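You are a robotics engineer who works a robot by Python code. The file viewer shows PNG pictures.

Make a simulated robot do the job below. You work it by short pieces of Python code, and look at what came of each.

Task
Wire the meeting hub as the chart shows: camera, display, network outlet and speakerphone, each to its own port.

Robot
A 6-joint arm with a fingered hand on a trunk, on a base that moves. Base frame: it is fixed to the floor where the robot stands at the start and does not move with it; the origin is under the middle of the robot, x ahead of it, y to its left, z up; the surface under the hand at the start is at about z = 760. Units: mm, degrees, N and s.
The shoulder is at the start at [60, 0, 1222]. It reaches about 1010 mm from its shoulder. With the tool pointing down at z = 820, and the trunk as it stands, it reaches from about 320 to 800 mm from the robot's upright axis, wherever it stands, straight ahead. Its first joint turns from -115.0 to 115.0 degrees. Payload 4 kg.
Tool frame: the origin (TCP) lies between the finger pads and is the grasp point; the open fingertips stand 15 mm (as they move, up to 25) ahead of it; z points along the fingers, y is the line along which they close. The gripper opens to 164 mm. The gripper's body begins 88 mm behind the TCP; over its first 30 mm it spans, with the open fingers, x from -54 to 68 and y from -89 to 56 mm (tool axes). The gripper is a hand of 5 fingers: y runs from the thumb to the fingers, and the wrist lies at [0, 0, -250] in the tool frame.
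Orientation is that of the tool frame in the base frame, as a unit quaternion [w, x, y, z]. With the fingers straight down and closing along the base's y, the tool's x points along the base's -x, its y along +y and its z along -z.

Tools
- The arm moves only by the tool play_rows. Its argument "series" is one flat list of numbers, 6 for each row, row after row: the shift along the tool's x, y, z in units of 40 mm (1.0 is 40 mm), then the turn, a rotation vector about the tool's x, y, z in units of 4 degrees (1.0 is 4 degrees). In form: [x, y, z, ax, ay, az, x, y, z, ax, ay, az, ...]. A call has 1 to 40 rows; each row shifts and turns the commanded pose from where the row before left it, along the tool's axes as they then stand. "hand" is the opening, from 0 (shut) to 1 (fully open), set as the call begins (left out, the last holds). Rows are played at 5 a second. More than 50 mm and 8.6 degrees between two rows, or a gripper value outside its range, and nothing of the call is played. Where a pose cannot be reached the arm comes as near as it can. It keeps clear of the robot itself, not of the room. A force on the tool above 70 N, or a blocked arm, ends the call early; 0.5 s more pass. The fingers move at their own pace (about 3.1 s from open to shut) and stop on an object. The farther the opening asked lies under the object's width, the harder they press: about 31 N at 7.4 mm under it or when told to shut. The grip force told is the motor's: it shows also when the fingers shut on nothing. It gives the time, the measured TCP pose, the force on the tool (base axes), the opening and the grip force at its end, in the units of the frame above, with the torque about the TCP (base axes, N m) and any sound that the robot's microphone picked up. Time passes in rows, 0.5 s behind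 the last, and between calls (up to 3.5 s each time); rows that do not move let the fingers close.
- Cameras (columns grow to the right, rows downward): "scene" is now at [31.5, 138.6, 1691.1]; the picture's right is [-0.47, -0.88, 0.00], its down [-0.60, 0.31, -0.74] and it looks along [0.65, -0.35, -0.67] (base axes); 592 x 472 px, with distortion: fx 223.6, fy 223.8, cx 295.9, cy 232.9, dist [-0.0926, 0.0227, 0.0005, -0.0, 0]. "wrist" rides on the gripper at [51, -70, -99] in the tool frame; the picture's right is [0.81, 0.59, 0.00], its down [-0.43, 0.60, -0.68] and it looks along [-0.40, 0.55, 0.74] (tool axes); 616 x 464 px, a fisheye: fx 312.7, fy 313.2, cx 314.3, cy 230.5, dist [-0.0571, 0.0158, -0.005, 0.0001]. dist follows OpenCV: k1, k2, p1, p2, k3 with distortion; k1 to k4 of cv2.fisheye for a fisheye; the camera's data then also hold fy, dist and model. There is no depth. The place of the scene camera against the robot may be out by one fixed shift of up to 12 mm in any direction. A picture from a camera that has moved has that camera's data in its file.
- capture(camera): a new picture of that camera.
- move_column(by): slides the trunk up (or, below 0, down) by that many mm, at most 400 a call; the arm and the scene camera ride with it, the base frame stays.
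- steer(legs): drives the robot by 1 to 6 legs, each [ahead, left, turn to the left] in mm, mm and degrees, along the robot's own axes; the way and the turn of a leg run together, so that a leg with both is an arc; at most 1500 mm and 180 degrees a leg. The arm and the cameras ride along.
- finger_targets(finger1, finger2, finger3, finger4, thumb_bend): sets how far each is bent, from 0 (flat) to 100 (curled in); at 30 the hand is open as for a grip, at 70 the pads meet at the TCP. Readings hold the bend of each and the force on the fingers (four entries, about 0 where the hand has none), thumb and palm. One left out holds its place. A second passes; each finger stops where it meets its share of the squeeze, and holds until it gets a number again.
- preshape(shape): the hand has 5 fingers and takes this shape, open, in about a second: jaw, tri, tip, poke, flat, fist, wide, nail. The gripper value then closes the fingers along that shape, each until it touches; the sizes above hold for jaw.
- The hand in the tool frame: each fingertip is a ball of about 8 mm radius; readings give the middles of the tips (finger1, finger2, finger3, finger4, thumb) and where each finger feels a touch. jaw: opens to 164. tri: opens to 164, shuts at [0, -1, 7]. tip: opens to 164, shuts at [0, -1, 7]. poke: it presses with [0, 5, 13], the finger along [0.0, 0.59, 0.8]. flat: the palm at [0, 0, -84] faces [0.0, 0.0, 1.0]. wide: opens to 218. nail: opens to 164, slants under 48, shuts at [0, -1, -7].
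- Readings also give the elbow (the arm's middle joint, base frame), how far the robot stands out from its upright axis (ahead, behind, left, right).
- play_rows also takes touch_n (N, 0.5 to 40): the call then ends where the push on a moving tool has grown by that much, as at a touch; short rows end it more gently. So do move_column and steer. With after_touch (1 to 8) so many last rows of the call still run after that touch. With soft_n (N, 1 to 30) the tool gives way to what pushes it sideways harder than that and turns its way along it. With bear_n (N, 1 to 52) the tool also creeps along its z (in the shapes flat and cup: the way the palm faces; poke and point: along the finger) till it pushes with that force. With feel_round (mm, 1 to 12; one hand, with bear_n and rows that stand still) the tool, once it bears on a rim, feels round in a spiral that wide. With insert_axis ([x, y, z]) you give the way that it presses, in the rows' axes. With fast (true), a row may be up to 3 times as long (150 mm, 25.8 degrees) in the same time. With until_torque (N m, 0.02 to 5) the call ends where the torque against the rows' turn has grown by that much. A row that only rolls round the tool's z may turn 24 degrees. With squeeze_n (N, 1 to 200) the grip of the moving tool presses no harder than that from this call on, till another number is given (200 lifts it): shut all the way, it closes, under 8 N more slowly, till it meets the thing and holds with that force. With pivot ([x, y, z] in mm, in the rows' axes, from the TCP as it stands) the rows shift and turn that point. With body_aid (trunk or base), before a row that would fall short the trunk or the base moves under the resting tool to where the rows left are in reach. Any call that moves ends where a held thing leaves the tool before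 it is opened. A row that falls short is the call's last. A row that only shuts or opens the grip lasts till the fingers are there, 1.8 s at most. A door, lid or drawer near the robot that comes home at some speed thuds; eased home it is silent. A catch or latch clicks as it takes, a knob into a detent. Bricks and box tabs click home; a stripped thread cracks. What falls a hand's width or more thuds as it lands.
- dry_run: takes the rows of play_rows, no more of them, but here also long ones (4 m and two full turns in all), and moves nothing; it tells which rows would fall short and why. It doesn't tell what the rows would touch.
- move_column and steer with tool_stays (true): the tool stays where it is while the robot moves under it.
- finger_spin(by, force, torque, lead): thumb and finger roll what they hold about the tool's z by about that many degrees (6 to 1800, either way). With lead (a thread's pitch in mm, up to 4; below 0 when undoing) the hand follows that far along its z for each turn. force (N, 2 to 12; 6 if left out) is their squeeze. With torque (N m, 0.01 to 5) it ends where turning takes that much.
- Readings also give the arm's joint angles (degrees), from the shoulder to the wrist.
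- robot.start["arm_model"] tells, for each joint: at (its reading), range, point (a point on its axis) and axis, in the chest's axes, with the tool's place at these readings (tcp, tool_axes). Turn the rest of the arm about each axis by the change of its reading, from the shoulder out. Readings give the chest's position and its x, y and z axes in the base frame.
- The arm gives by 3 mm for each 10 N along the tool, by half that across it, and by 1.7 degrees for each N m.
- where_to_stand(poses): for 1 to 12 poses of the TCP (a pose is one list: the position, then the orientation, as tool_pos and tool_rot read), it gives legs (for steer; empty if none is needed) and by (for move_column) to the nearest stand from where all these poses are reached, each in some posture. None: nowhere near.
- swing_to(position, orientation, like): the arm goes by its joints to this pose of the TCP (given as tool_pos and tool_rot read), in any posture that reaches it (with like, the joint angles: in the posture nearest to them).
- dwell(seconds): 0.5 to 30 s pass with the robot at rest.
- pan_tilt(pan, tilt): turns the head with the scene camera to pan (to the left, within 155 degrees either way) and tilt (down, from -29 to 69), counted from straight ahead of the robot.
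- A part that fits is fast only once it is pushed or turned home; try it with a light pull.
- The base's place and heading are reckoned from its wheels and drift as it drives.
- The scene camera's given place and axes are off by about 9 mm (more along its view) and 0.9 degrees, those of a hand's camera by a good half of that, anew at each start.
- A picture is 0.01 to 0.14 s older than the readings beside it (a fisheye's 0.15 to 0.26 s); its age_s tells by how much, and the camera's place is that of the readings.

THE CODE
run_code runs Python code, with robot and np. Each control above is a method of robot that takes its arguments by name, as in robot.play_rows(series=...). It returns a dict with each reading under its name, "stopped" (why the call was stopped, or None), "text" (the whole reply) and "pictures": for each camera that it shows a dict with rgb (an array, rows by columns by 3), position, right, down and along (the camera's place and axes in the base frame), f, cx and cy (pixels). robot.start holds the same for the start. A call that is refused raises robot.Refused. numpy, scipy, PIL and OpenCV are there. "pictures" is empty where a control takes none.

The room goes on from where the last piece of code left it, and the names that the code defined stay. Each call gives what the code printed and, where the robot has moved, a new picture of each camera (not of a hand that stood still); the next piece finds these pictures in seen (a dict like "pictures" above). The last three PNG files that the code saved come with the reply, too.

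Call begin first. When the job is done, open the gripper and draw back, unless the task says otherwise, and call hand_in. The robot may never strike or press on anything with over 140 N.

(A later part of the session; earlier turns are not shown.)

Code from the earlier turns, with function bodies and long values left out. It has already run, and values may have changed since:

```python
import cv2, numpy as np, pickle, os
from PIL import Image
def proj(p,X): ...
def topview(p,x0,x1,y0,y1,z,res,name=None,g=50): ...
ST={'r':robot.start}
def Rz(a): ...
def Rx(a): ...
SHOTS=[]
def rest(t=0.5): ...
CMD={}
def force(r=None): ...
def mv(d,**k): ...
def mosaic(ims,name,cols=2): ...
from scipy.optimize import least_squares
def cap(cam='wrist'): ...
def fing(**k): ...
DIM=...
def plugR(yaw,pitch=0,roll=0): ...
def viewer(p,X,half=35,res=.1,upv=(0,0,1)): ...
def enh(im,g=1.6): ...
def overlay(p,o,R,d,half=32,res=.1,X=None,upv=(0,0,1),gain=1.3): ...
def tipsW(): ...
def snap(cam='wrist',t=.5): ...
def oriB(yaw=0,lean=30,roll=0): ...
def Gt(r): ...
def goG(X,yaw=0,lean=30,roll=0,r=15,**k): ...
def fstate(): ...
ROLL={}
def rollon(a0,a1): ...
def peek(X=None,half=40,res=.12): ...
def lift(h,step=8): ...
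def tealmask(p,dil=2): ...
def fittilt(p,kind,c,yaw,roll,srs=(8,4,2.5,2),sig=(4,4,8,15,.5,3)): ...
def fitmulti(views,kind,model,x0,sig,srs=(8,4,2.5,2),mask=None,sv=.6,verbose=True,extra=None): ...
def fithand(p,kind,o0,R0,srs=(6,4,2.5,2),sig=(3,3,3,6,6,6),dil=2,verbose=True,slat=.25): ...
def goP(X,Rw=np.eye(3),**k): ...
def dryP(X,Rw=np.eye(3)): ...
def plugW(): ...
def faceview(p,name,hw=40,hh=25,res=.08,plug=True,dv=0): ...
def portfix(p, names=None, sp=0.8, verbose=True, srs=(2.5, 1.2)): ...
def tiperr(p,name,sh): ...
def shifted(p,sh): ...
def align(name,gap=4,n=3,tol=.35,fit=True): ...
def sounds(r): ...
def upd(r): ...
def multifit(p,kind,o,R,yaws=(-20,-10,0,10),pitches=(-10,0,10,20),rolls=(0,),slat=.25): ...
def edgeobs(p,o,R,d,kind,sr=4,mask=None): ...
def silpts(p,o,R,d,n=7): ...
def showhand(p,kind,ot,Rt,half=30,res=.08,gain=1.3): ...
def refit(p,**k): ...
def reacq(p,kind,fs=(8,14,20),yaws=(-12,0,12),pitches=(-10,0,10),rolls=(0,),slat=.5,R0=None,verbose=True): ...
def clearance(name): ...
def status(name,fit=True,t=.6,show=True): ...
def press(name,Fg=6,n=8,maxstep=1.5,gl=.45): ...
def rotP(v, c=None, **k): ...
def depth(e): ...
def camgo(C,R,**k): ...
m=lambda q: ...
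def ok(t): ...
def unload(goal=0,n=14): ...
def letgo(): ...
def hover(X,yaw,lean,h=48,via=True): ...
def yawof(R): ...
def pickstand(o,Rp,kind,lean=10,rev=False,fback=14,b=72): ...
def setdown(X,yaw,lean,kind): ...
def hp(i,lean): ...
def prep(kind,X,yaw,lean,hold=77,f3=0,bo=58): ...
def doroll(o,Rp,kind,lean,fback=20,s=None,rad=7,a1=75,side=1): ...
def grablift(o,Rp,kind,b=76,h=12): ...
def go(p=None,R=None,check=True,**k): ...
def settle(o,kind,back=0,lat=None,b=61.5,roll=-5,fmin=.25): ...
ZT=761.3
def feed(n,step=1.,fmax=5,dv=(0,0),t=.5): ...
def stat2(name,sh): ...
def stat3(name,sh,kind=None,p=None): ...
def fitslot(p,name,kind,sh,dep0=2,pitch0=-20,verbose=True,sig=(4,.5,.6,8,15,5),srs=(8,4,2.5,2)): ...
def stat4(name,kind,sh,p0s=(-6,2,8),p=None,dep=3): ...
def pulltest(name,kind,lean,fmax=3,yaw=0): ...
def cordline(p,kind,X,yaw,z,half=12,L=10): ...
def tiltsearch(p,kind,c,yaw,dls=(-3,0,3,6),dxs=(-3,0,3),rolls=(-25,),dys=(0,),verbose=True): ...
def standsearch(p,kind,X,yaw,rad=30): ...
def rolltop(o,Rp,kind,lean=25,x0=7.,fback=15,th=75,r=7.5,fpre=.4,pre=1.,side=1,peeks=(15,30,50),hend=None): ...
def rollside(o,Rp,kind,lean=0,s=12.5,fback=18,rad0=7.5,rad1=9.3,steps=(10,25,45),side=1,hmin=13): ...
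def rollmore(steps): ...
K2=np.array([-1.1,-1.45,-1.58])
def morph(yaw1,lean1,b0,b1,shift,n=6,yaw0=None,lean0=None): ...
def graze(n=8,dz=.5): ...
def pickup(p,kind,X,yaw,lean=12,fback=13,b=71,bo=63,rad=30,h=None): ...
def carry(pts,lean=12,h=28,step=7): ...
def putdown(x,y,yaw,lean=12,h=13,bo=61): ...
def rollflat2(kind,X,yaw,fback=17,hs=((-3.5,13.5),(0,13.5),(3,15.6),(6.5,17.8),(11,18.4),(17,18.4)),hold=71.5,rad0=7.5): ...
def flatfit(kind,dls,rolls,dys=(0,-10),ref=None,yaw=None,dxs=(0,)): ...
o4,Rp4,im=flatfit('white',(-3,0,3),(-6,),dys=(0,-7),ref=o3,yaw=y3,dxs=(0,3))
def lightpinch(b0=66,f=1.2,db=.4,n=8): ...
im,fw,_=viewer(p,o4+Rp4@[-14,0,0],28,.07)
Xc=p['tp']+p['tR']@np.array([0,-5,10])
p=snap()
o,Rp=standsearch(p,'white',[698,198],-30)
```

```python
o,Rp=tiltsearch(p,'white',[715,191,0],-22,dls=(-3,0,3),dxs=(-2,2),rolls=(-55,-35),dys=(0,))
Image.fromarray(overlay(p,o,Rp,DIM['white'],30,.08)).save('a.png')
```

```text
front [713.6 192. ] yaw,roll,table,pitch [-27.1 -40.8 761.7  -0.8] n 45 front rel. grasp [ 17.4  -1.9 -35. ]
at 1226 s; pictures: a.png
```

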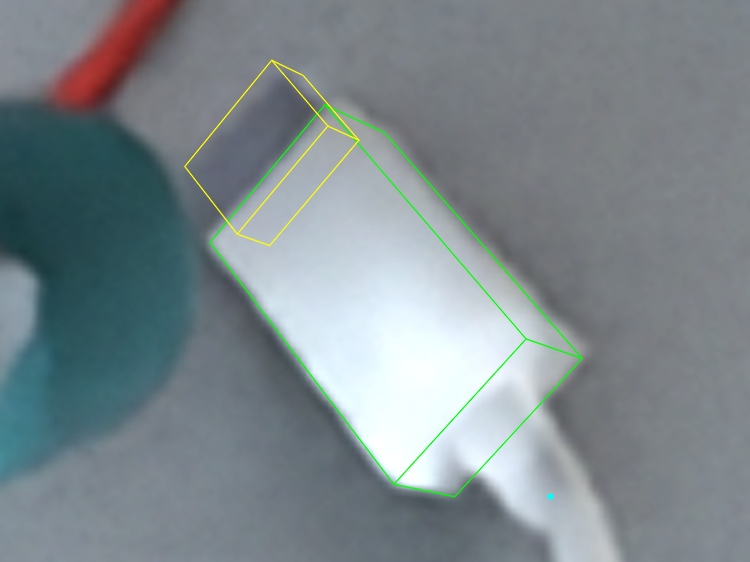

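```python
def htip(b,side): 
    t=np.array([-1.4,-.4,-.2])+K2*(b-75); t[0]*=side; return t
yaw=yawof(Rp); Y=Rz(yaw); R=oriB(yaw,0); t=htip(71.5,-1)
c=o+Rp@[-17,0,0]; c[2]=ZT
P=lambda l,h: c+Y@[0,l,h]-R@t
fing(finger1=57,finger4=57)
go(P(-20,35),R,astep=4,show=False); go(P(-20,13),R,step=4,show=False); rest()
go(P(-9,13),R,step=1.2,show=False); rest(); fstate()
go(P(-13,35),R,step=4,show=False); p=snap()
o,Rp=tiltsearch(p,'white',o,yaw,dls=(4,7,10),dxs=(0,),rolls=(-90,-60),dys=(0,))
Image.fromarray(overlay(p,o,Rp,DIM['white'],30,.08)).save('a.png')
```

```text
tips [ 34.9 -12.4   5.7] [-35.  -10.7   6.9] sep 69.9 bend [56.0, 0.0, 71.0, 56.0, 99.0] ff [0.0, 0.0, 0.0, 0.0, 0.1, 0.1] touch None
front [717.4 202.6] yaw,roll,table,pitch [-17.2 -84.7 761.1   0. ] n 37 front rel. grasp [ 25.3  22.1 -26.3]
at 1235 s; pictures: scene, wrist, a.png
```

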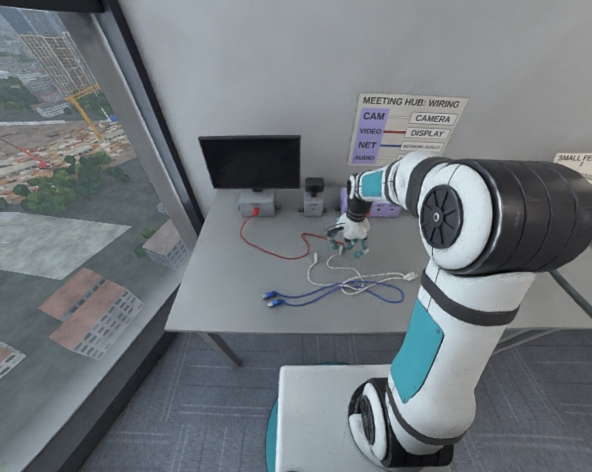

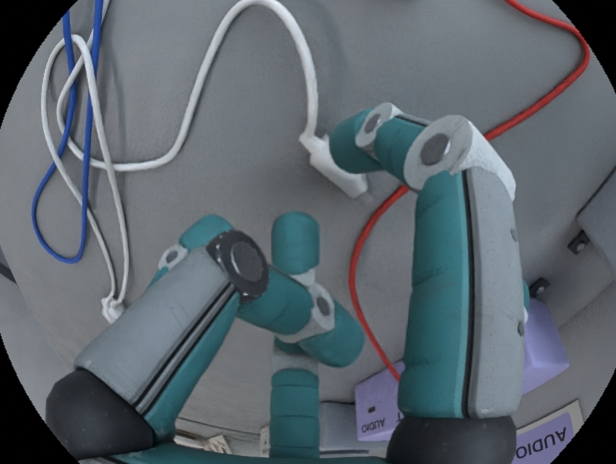

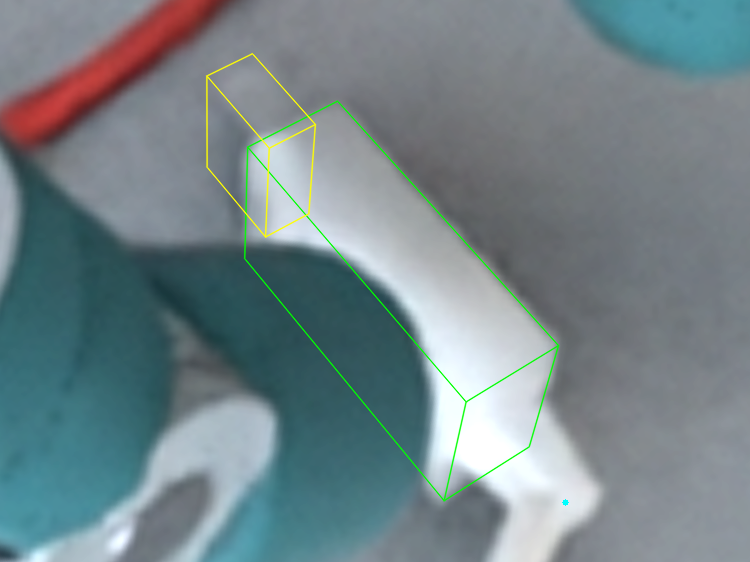

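```python
def rollflat3(o,Rp,kind,side,fback=18,hs=((-3.5,13.5),(0,13.5),(3,15.8),(6.5,18),(10,19.3),(14,19.6),(18,19.3)),hold=71.5,rad0=7.5):
    d=DIM[kind]; T=d['T']; fi=1 if side>0 else 2
    yaw=yawof(Rp); e=-side*Rz(yaw)[:,1]; R=oriB(yaw,0); t=htip(hold,side)
    face=o+Rz(yaw)@[-fback,0,0]-e*(T/2+rad0); face[2]=ZT
    P=lambda q: face+e*q[0]+np.array([0,0,q[1]])-R@t
    go(P((hs[0][0],35)),R,astep=4,show=False); go(P(hs[0]),R,step=4,show=False); rr=rest()
    print('start',rr['finger forces'][:4],force().round(1),(tipsW()[:4,2]-ZT).round(1))
    c=o+Rz(yaw)@[-fback,0,0]+e*8; c[2]=ZT+2
    ROLL.update(P=P,R=R,c=c,yaw=yaw,e=e,lean=0,o=o,hold=hold,side=side,fi=fi)
    go(P(hs[1]),R,step=1.5,show=False); ims=[]
    for q in hs[2:]:
        go(P(q),R,step=1.2,show=False); rr=rest(.5); ims.append(peek(half=28,res=.12))
        print(q,'ff',rr['finger forces'][:4],'F',force().round(1),(tipsW()[fi,2]-ZT).round(1))
    return ims
def flatfit(kind,dls,rolls,dys=(0,-10),ref=None,yaw=None,dxs=(0,)):
    p=cap(); o,Rp=tiltsearch(p,kind,ROLL['o'] if ref is None else ref,ROLL['yaw'] if yaw is None else yaw,dls=dls,dxs=dxs,rolls=rolls,dys=dys)
    print(' tips in plug frame',((tipsW()[[0,ROLL['fi'],3]]-o)@Rz(yawof(Rp))).round(1).tolist())
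    return o,Rp,overlay(p,o,Rp,DIM[kind],28,.12)
fing(finger1=59,finger4=59)
ims=rollflat3(o,Rp,'white',-1)
o2,Rp2,im=flatfit('white',(8,12,16),(55,35,15),dys=(0,12))
mosaic(ims+[im],'a.png',3)
```

```text
start [0.0, 0.0, 0.0, 0.0] [-0.1  0.2 -0.3] [12.3 29.5 14.3 11.9]
(3, 15.8) ff [0.0, 0.0, 0.1, 0.0] F [-0.2 -0.1 -0.2] 17.5
(6.5, 18) ff [0.0, 0.0, 0.1, 0.0] F [-0.2  0.3 -0.2] 19.5
(10, 19.3) ff [0.0, 0.0, 0.1, 0.0] F [ 0.3  0.1 -0.1] 19.7
(14, 19.6) ff [0.1, 0.1, 0.0, 0.0] F [ 0.3 -0.1  0.2] 21.9
(18, 19.3) ff [0.0, 0.0, 0.1, 0.0] F [0.1 0.1 0.2] 20.7
front [719.7 220.8] yaw,roll,table,pitch [ -9.   34.2 761.6   1.7] n 22 front rel. grasp [25.2  9.  -9.4]
 tips in plug frame [[-26.2, 24.4, 9.8], [-15.0, -11.0, 11.7], [-35.1, -34.0, 9.5]]
at 1248 s; pictures: scene, wrist, a.png
```

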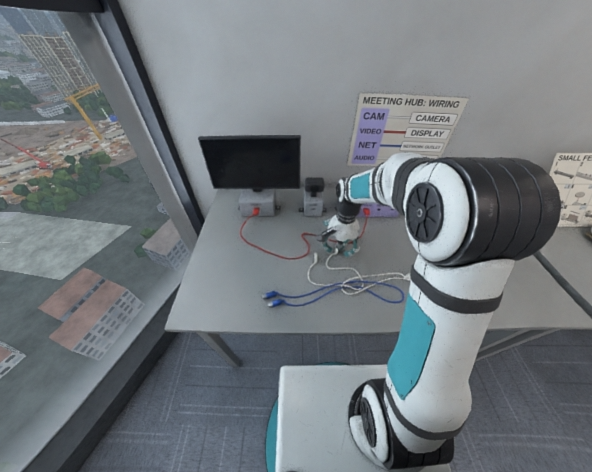

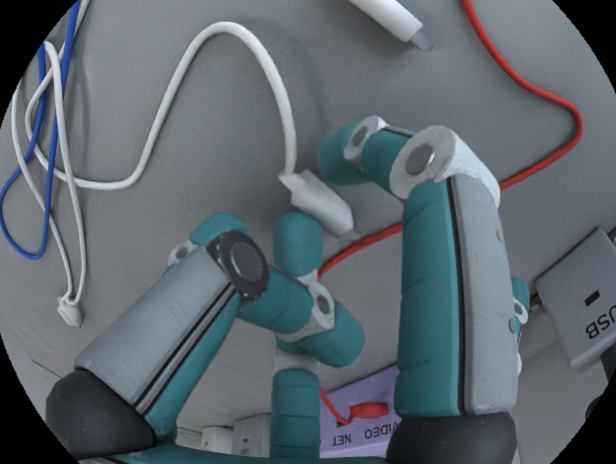

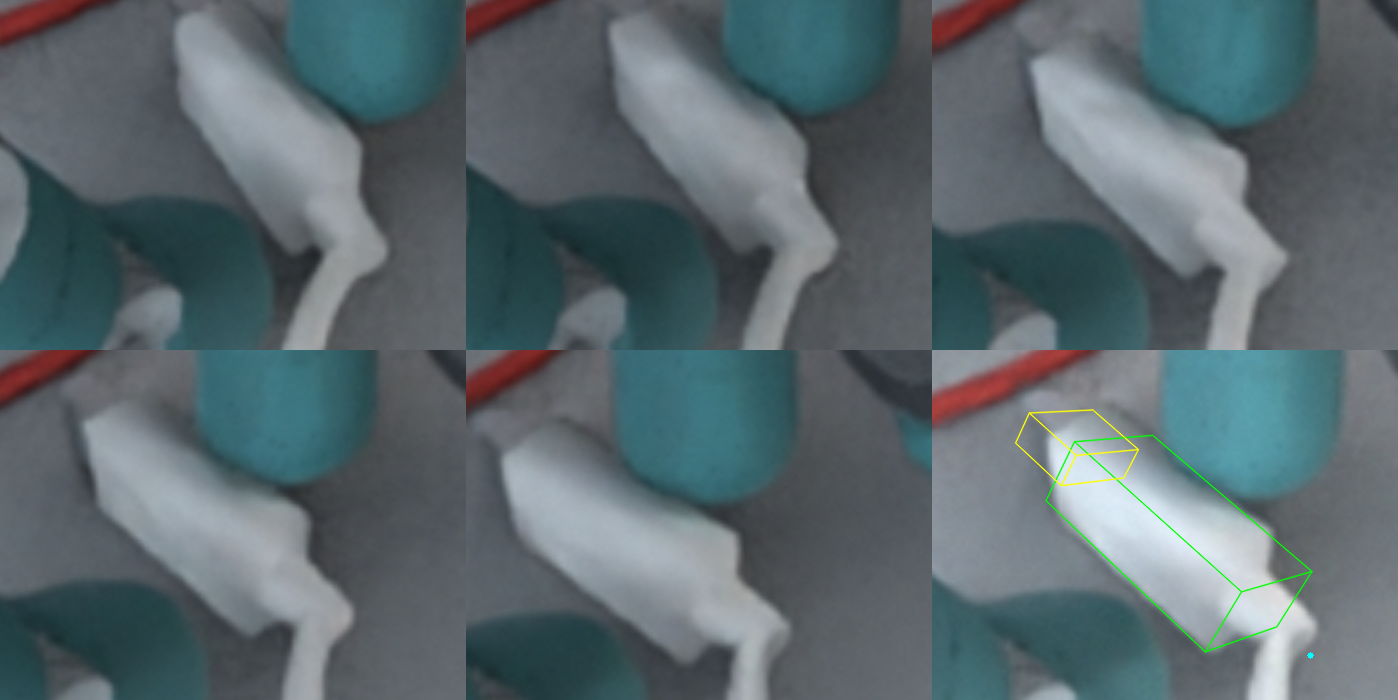

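```python
lift(40); fing(finger3=0); rest(2.5); fing(finger2=88); rest(3)
goG([715,215,ZT+60],0,10,step=8,astep=4,show=False); p=snap()
topview(p,660,780,140,280,ZT+2,.15,'a.png',g=10)
for v in (170,190,210,230): print(v,cordline(p,'red',[742,v],90,ZT+2,half=15,L=1)[2])
```

```text
170 (np.float64(0.6), np.float64(4.8))
190 (np.float64(2.7), np.float64(4.5))
210 (np.float64(-1.0), np.float64(5.1))
230 (np.float64(11.3), np.float64(7.2))
at 1259 s; pictures: scene, wrist, a.png
```

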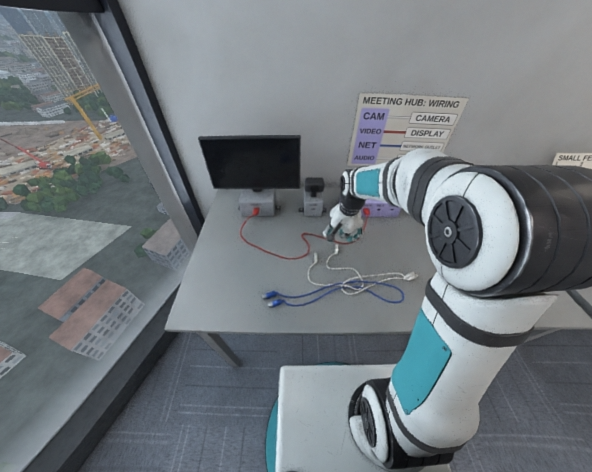

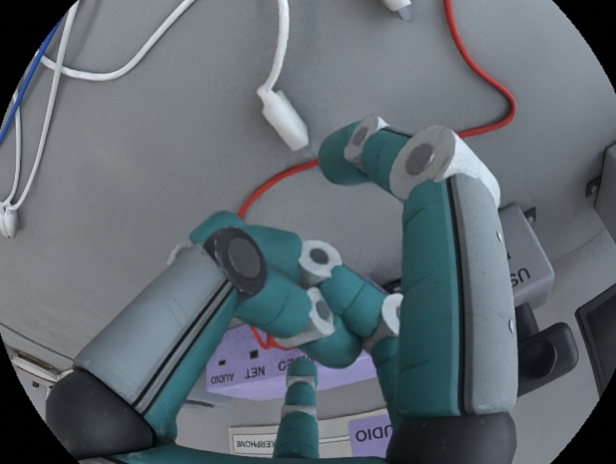

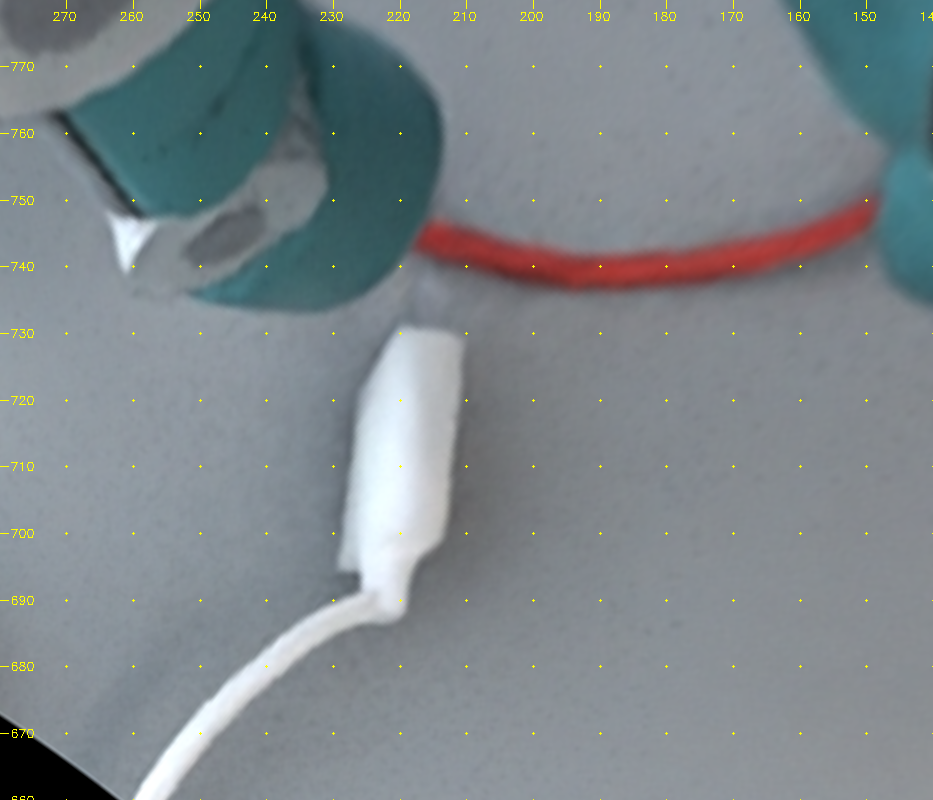

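```python
G,yw=pickup(p,'white',[710,220],-6,fback=16)
carry([(725,235,0)],h=45); p=snap()
topview(p,700,800,200,320,ZT+2,.15,'a.png',g=10)
goG([735,280,ZT+45],0,12,r=13,step=8,show=False); p2=snap()
topview(p2,700,800,200,320,ZT+2,.15,'b.png',g=10)
```

```text
white front [722.7 220.3] yaw -5.1 table 761.4 n 38
[(1944, 37, [722.8, 220.2, -5.1]), (1860, 34, [722.7, 220.3, -5.0]), (672, 21, [720.2, 220.3, -5.7]), (454, 15, [729.5, 219.5, -5.3])]
tips [ 9.9 -3.3  7.4] [-10.6  -1.8   7.5] sep 20.6 bend [68.0, 87.0, 1.0, 68.0, 98.0] ff [11.5, 0.1, 0.0, 11.4, 0.0, 0.0] touch [[4.9, -3.2, 7.6], None, None, [-4.1, -1.9, 7.8], None]
 F [ 0.7 -0.1  2.1]
tips [10.  -3.9  8.4] [-9.6 -2.5  7.9] sep 19.7 bend [68.0, 86.0, 1.0, 68.0, 100.0] ff [11.4, 0.0, 0.0, 11.3, 0.0, 0.1] touch [[5.9, -4.0, 8.3], None, None, [-4.1, -3.0, 7.9], None]
at 1271 s; pictures: scene, wrist, a.png, b.png
```

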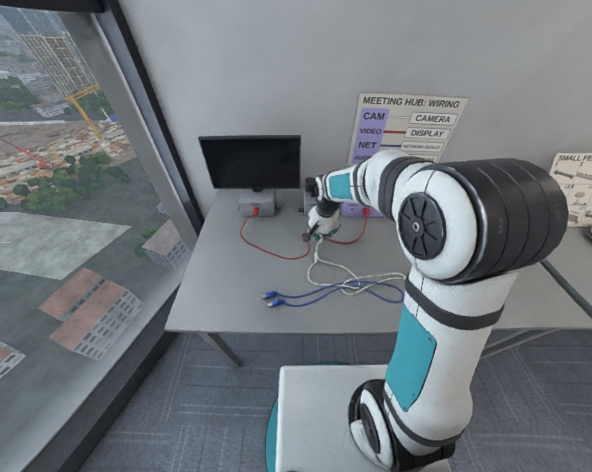

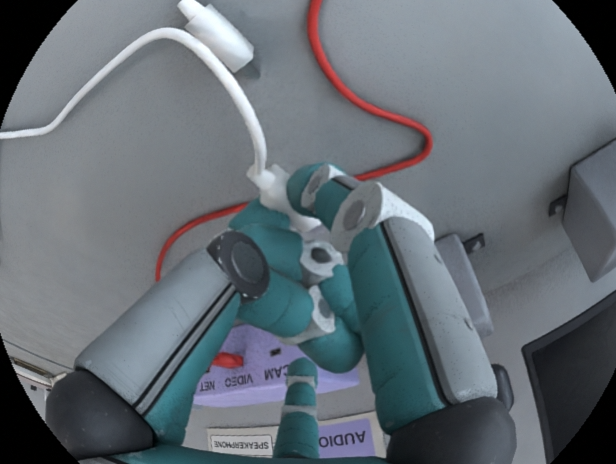

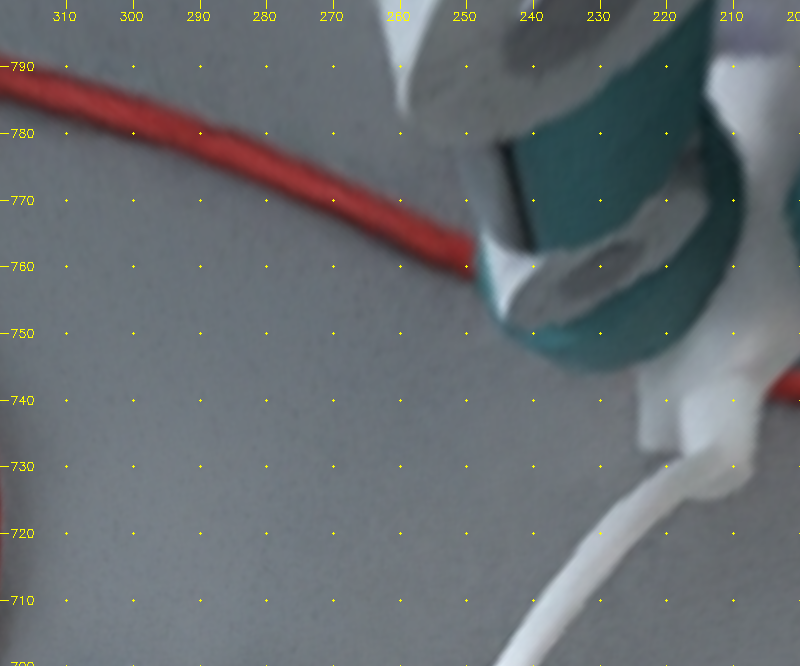

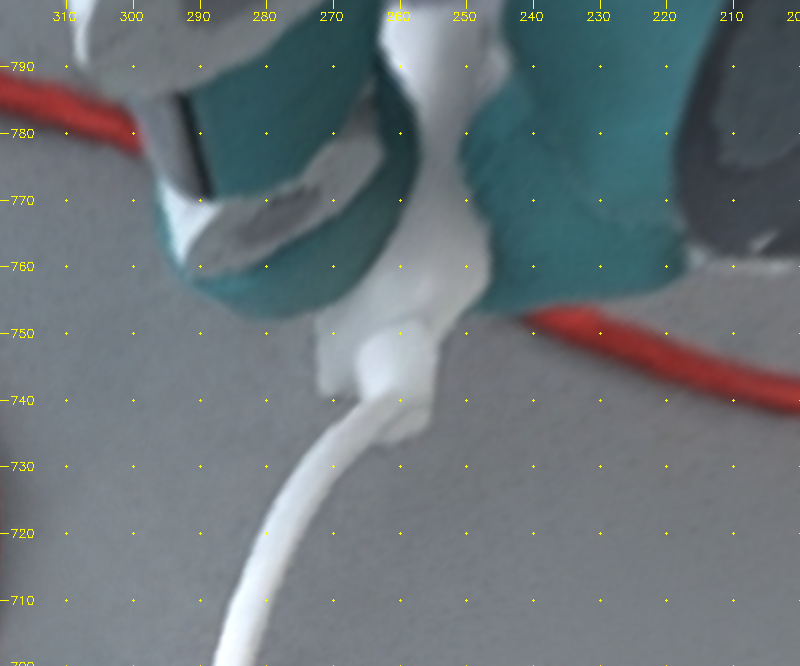

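```python
carry([(748.5,251.3,-3)],h=32); putdown(748.5,251.3,-3,h=17.5)
fing(finger1=59,finger4=59,finger2=71.5); rest(1.5)
goG([745,251,ZT+45],-8,10,step=8,astep=4,show=False); p=snap()
def pitchsearch(p,kind,c,yaw,roll,pitch,dls=(-2,2),dxs=(-3,0,3),rolls=(0,),dys=(0,),sig=(3,3,8,12,.6,4)):
    # plug resting on its rear lower edge, nose up by pitch
    Y=Rz(yaw); out=[]; tm=tealmask(p,2); tm1=tealmask(p); d=DIM[kind]
    def m(q):
        a=np.radians(q[3]); h=abs(np.sin(a))*d['W']/2+abs(np.cos(a))*d['T']/2
        return [(np.array([q[0],q[1],q[4]+h+max(0,28*np.sin(np.radians(q[5])))]),plugR(q[2],q[5],q[3]),d)]
    for dl in dls:
        for dx in dxs:
            for r0 in rolls:
                for dy in dys:
                    f=np.array(c)[:2]+(Y@[dx,dl,0])[:2]+14*(Rz(yaw+dy)-Y)[:2,0]
                    q,_=fitmulti([p],kind,m,[f[0],f[1],yaw+dy,roll+r0,ZT,pitch],sig,srs=(5,3,2),sv=.01,mask=tm1,verbose=False)
                    ob=edgeobs(p,*m(q)[0],kind,1.0,tm); out.append((sum(min(w[5],30) for w in ob),len(ob),q))
    out.sort(key=lambda a:-a[0]); sc,n,q=out[0]; o,Rp,_=m(q)[0]
    G=p['tp']+p['tR']@Gt(17)
    print('front',q[:2].round(1),'yaw,roll,table,pitch',q[2:].round(1),'n',n,'front rel. grasp',((o-G)@Y).round(1))
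    return o,Rp
o,Rp=pitchsearch(p,'white',[763,250.5],-5,-90,9,dys=(0,-8))
Image.fromarray(overlay(p,o,Rp,DIM['white'],30,.08)).save('a.png')
```

```text
F [-0.3  0.2 -0.4]
front [762.5 250. ] yaw,roll,table,pitch [  8.3 -88.1 761.9   5.3] n 46 front rel. grasp [ 16.9   3.2 -35.2]
at 1282 s; pictures: scene, wrist, a.png
```

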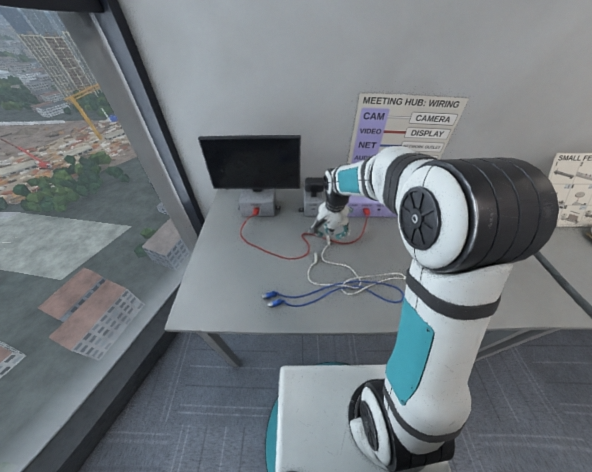

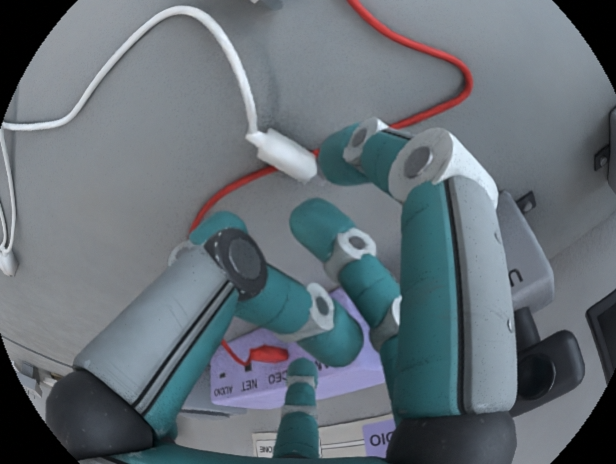

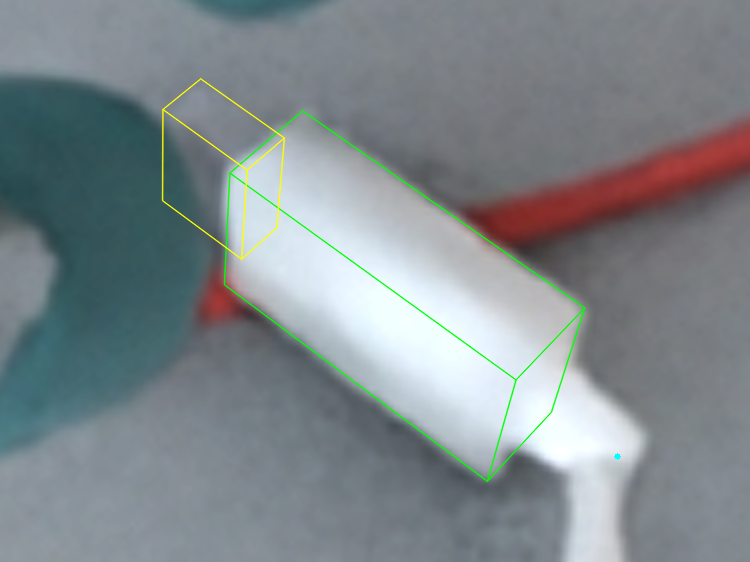

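```python
ims=rollflat3(o,Rp,'white',1,fback=18,hs=((-3.5,14.3),(0,14.3),(3,16.2),(6.5,18.3),(10,19.8),(14,20.6),(18,20.6)))
p=cap()
o2,Rp2=pitchsearch(p,'white',o,ROLL['yaw'],-35,8,dls=(-10,-14,-18),dxs=(0,),rolls=(-20,0,20),dys=(0,-15))
print(' tips in plug frame',((tipsW()[[0,1,3]]-o2)@Rz(yawof(Rp2))).round(1).tolist())
mosaic(ims+[overlay(p,o2,Rp2,DIM['white'],28,.12)],'a.png',3)
```

```text
start [0.0, 0.0, 0.1, 0.1] [ 0.3 -0.1 -0.2] [12.2 13.9 30.2 12.3]
(3, 16.2) ff [0.1, 0.0, 0.0, 0.1] F [ 0.1  0.1 -0.3] 15.7
(6.5, 18.3) ff [0.0, 0.0, 0.0, 0.0] F [-0.3  0.4 -0. ] 18.8
(10, 19.8) ff [0.0, 0.0, 0.0, 0.0] F [ 0.3  0.2 -0.1] 20.5
(14, 20.6) ff [0.0, 0.1, 0.0, 0.0] F [ 0.1 -0.  -0. ] 21.3
(18, 20.6) ff [0.0, 0.1, 0.0, 0.0] F [0.1 0.2 0.1] 21.3
front [762.3 233. ] yaw,roll,table,pitch [ -1.6   7.5 761.3   7.8] n 23 front rel. grasp [ 26.5 -10.9 -10.4]
 tips in plug frame [[-36.8, 34.5, 10.5], [-18.6, 10.7, 12.2], [-26.4, -23.0, 10.6]]
at 1295 s; pictures: scene, wrist, a.png
```

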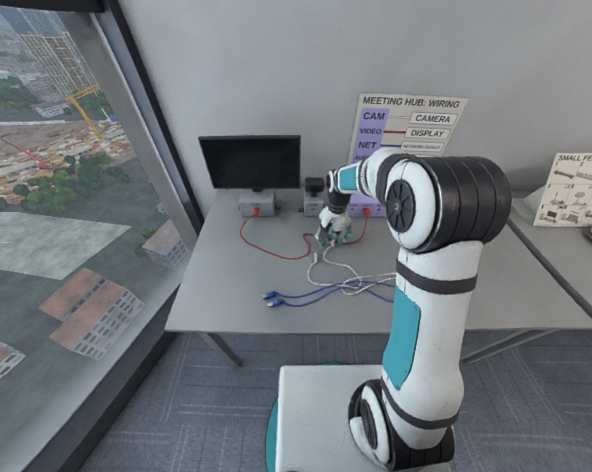

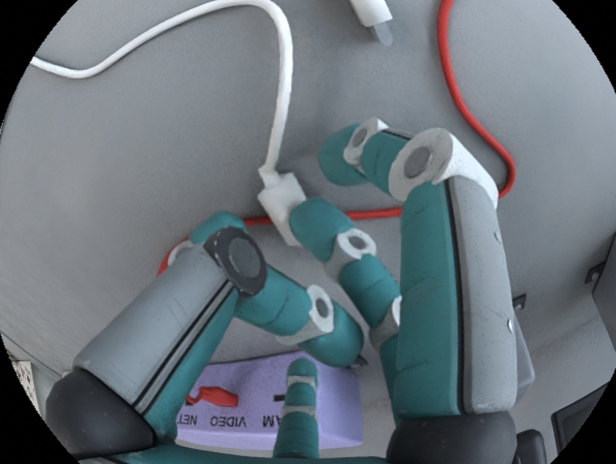

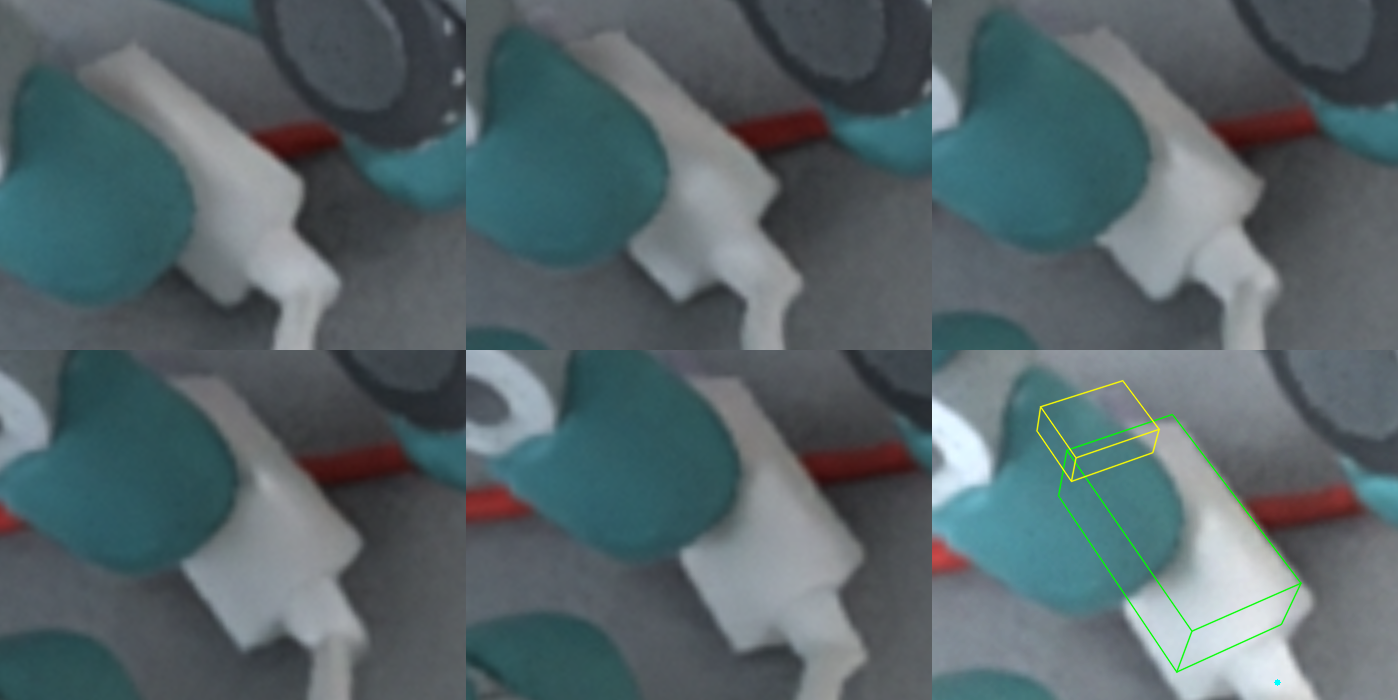

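```python
o2,Rp2=pitchsearch(p,'white',o,ROLL['yaw'],-58,8,dls=(-14,-17),dxs=(-4,-1),rolls=(-8,8),dys=(-8,-16),sig=(3,3,6,6,.6,2))
print(' tips in plug frame',((tipsW()[[0,1,3]]-o2)@Rz(yawof(Rp2))).round(1).tolist())
im=overlay(p,o2,Rp2,DIM['white'],32,.08); Image.fromarray(im).save('a.png')
topview(p,700,790,190,290,ZT+2,.15,'b.png',g=10)
```

```text
front [760.  234.1] yaw,roll,table,pitch [ -1.6 -39.3 761.2   7.7] n 20 front rel. grasp [24.4 -9.4 -7.7]
 tips in plug frame [[-34.4, 33.5, 7.8], [-16.3, 9.7, 9.5], [-24.1, -24.1, 7.8]]
at 1295 s; pictures: a.png, b.png
```

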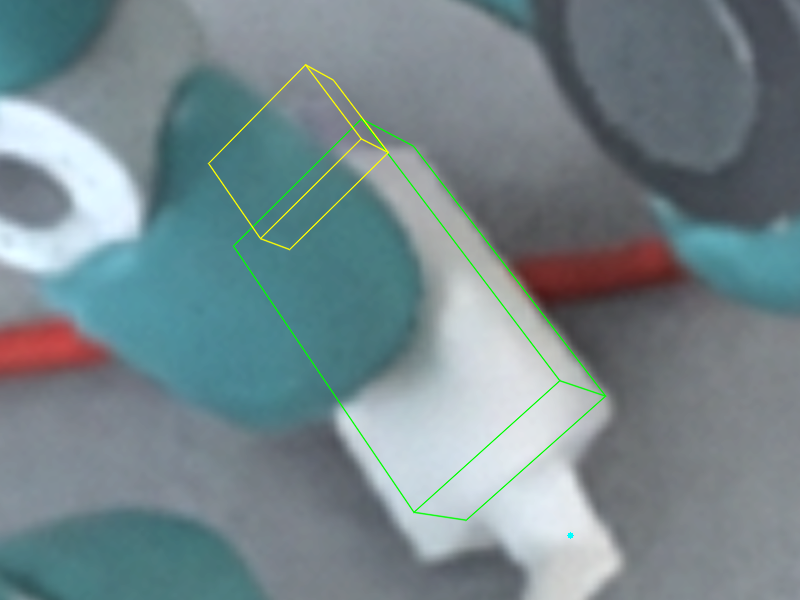

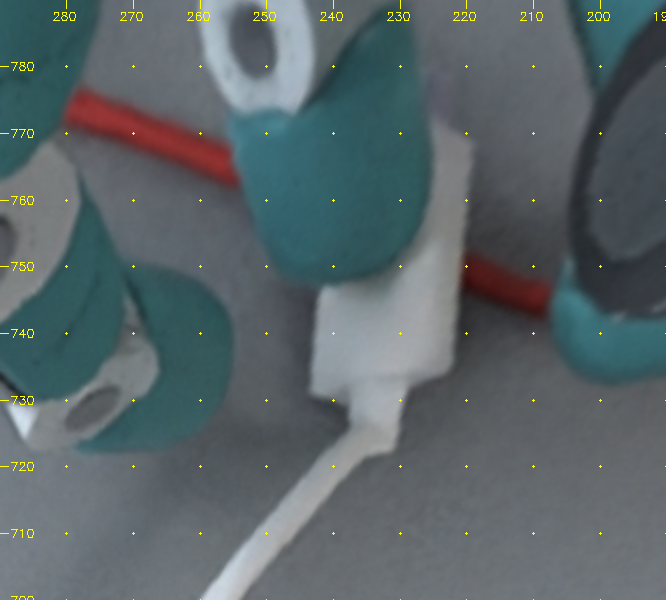

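```python
Y2=Rz(-2); ims=[]; X0=np.array([744,232,ZT+7])
for dx,dl,dz in ((-.5,1.5,-1.2),(-.5,3,0),(0,3,0),(0,3,0),(0,3,-.2)):
    mv(Y2@[dx,-dl,dz],step=1,show=False); rr=rest(.5); print('ff',rr['finger forces'][:4],'F',force().round(1),'h',(tipsW()[[0,1,3],2]-ZT).round(1)); ims.append(peek(X=X0,half=28,res=.12))
p=SHOTS[-1]
o3,Rp3=pitchsearch(p,'white',[758,235],-2,-25,8,dls=(-5,-9,-13),dxs=(0,),rolls=(-20,0,20),dys=(0,-10),sig=(3,3,6,8,.6,2))
print(' tips in plug frame',((tipsW()[[0,1,3]]-o3)@Rz(yawof(Rp3))).round(1).tolist())
mosaic(ims+[overlay(p,o3,Rp3,DIM['white'],28,.12)],'a.png',3)
```

```text
ff [0.0, 0.1, 0.0, 0.0] F [-0.2  0.1  0.4] h [18.8 20.5 18.9]
ff [0.0, 0.0, 0.0, 0.0] F [ 0.2 -0.2  0.1] h [18.1 19.8 18.2]
ff [0.0, 0.0, 0.1, 0.0] F [ 0.   0.  -0.5] h [18.9 20.6 19. ]
ff [0.0, 0.1, 0.0, 0.1] F [ 0.1 -0.  -0.1] h [18.5 20.2 18.6]
ff [0.0, 0.1, 0.0, 0.1] F [-0.1 -0.2  0.3] h [17.8 19.5 17.9]
front [756. 218.] yaw,roll,table,pitch [-12.8 -12.4 761.4   8.7] n 21 front rel. grasp [22.1 -6.2 -7.5]
 tips in plug frame [[-37.0, 28.1, 7.5], [-14.5, 8.2, 9.3], [-15.6, -26.4, 7.6]]
at 1302 s; pictures: scene, wrist, a.png
```

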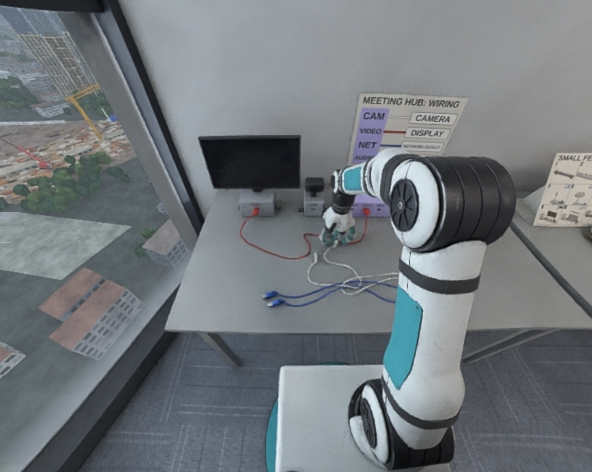

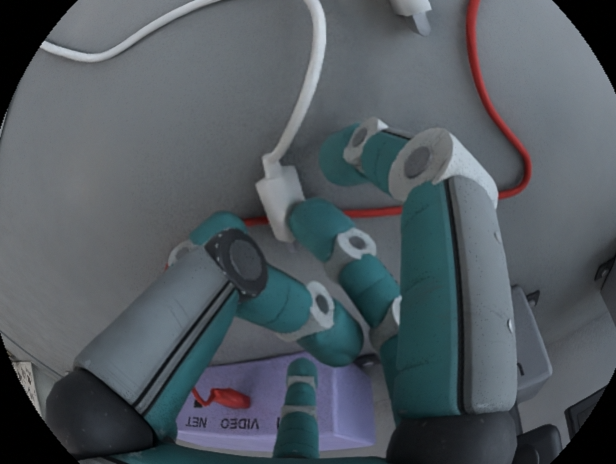

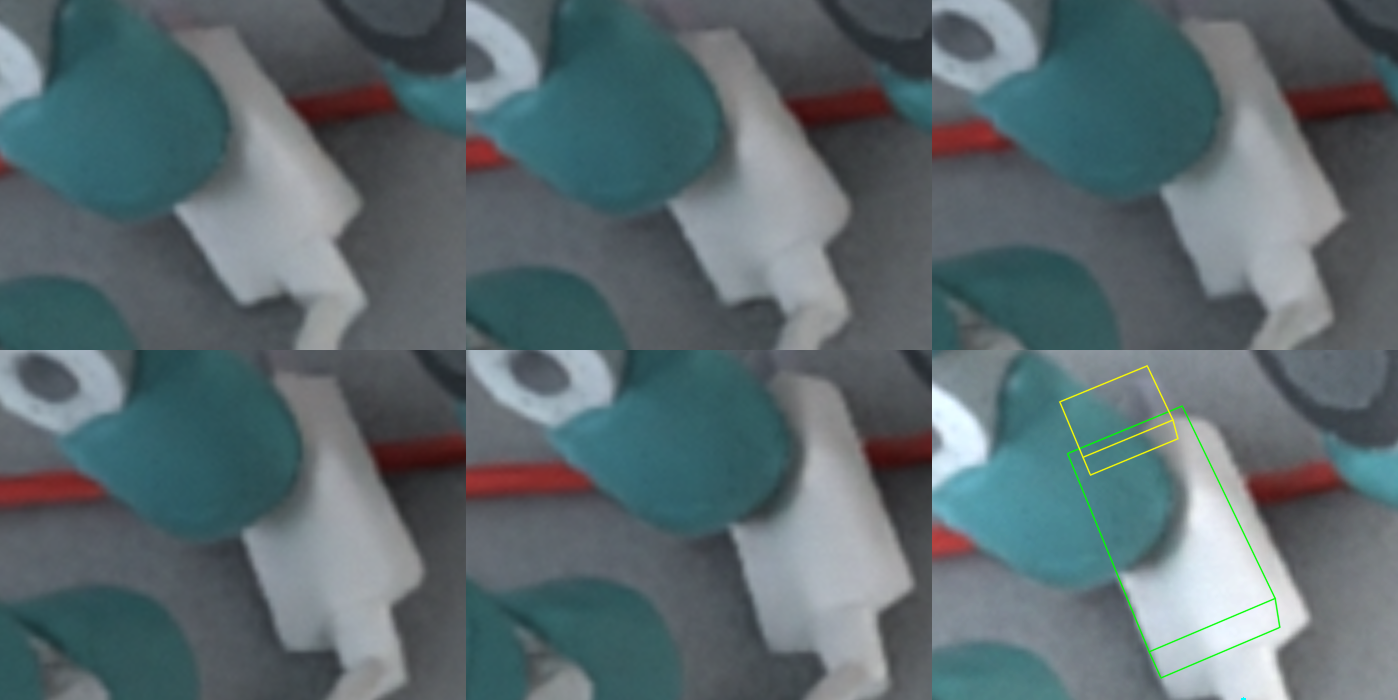

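```python
Xv=np.array([741,221,ZT+9.])
im,fw,bw=viewer(p,Xv,32,.06); Image.fromarray(enh(im,1.5)).save('a.png')
```

```text
at 1302 s; pictures: a.png
```

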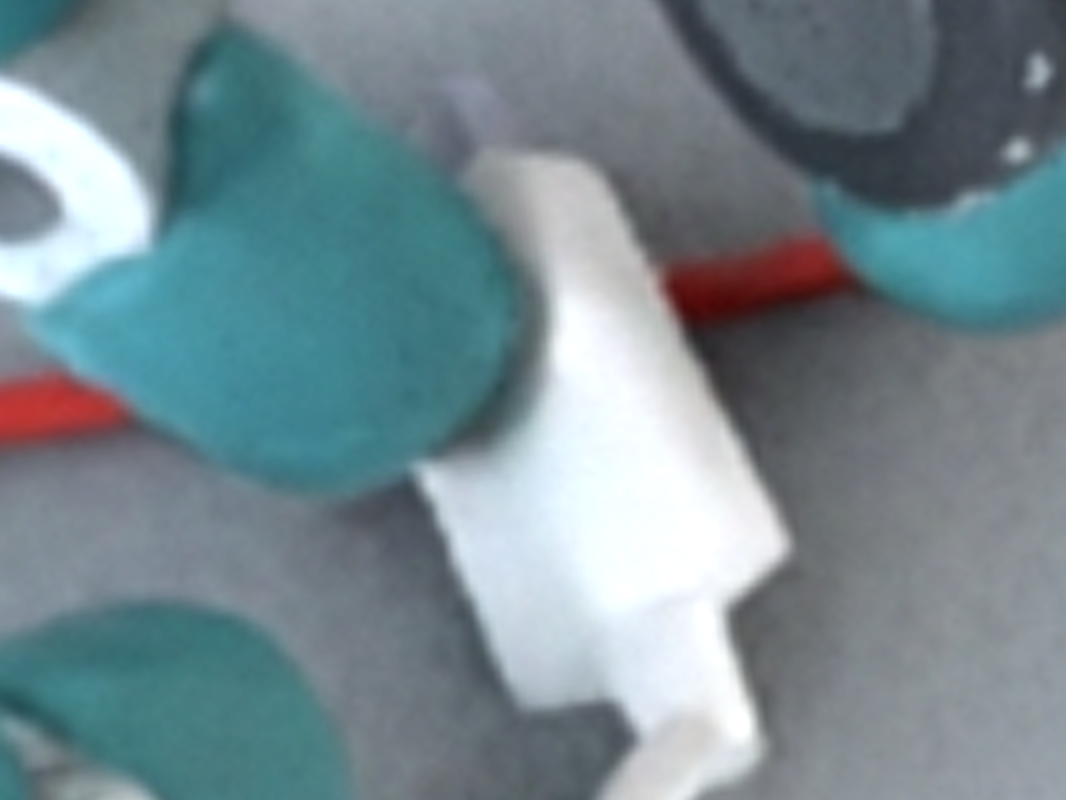

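```python
def pnp(p,bw,pts,kind,q0):
    # pts: list of (plug-frame point, view pixel); plug frame with roll -90 = upright, +y = width
    d=DIM[kind]
    def m(q):
        a=np.radians(q[3]); h=abs(np.sin(a))*d['W']/2+abs(np.cos(a))*d['T']/2
        return np.array([q[0],q[1],q[4]+h+max(0,28*np.sin(np.radians(q[5])))]),plugR(q[2],q[5],q[3])
    uv=np.array([bw(x[1]) for x in pts]); V=np.array([x[0] for x in pts],float)
    def res(q):
        o,R=m(q); return np.r_[(proj(p,o+V@R.T)-uv).ravel()/.7,(q[4]-ZT)/.8,(q[5]-q0[5])/3]
    s=least_squares(res,q0); print('q',s.x.round(1),'res',(s.fun[:-2]*.7).round(1)); return m(s.x)
w,t_=7.55,4.35
o3,Rp3=pnp(p,bw,[((-28,w,t_),(525,710)),((-28,-w,-t_),(795,552)),((0,-w,-t_),(592,160)),((0,-w,t_),(485,148))],'white',[755,217,-15,-50,ZT,8])
print(' tips in plug frame',((tipsW()[[0,1,3]]-o3)@Rz(yawof(Rp3))).round(1).tolist(), ((tipsW()[1]-o3)@Rp3).round(1))
Image.fromarray(overlay(p,o3,Rp3,DIM['white'],32,.08)).save('a.png')
```

```text
q [750.5 218.9 -12.2 -57.3 761.7   9.7] res [-0.2  0.6 -0.  -0.3 -0.  -0.2  0.3 -0.2]
 tips in plug frame [[-31.2, 28.7, 4.0], [-8.9, 8.6, 5.7], [-10.3, -26.0, 4.1]] [-7.8 -1.3 11.1]
at 1302 s; pictures: a.png
```

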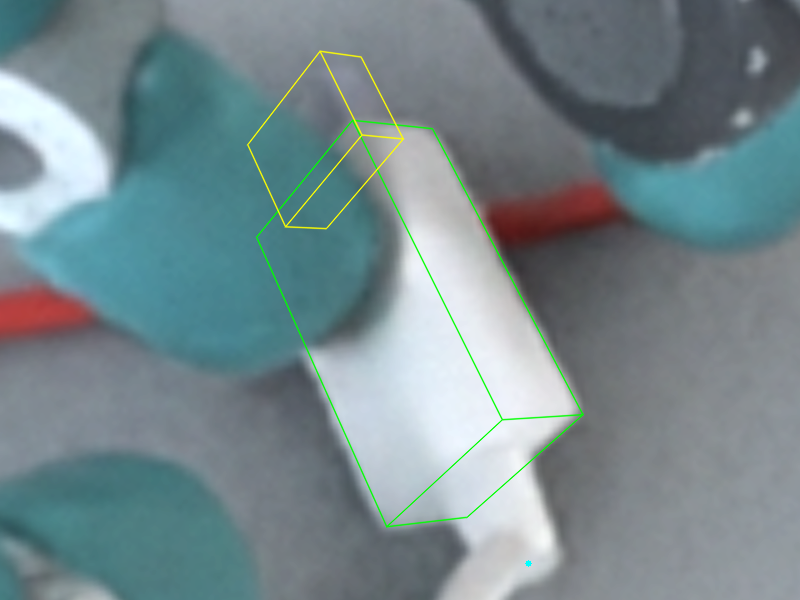

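```python
def arcpt(o,Rp,kind,dth,f,s,rad):
    d=DIM[kind]; B=np.array([0,d['W']/2,-d['T']/2]); X=np.array([-f,d['W']/2-s,d['T']/2+rad])
    return o+Rp@(B+Rx(dth)@(X-B))
T0=tipsW()[1].copy(); P0=CMD['p'].copy(); ims=[]
for dth,f,s,rad in ((0,12,11,6.8),(2,16,12.3,6.8),(15,16,11.5,7),(28,16,10.5,7.6),(42,16,9.2,8.4),(54,16,8.2,9.1)):
    X=arcpt(o3,Rp3,'white',dth,f,s,rad); go(P0+X-T0,step=1.2,show=False); rr=rest(.5)
    print((X-[0,0,ZT]).round(1),'ff',rr['finger forces'][:4],'F',force().round(1)); ims.append(peek(X=np.array([738,215,ZT+8]),half=28,res=.12))
mosaic(ims,'a.png',3); p=SHOTS[-1]
im,fw,bw=viewer(p,np.array([738,213,ZT+8]),32,.06); Image.fromarray(enh(im,1.5)).save('b.png')
```

```text
[739.1 229.1  20.6] ff [0.0, 0.0, 0.1, 0.0] F [ 0.  0. -0.]
[734.7 228.7  21.2] ff [0.0, 0.1, 0.0, 0.0] F [-0.  -0.4  0.2]
[733.9 225.1  21.6] ff [0.1, 0.1, 0.0, 0.0] F [0.2 0.1 0.1]
[733.2 221.9  21.6] ff [0.1, 0.2, 0.0, 0.0] F [-0.1  0.1 -0.4]
[732.6 218.8  21.2] ff [0.0, 0.1, 0.0, 0.0] F [ 0.1 -0.2 -0. ]
[732.1 216.1  20.5] ff [0.1, 0.2, 0.0, 0.0] F [-0.   0.1  0.4]
at 1311 s; pictures: scene, wrist, a.png, b.png
```

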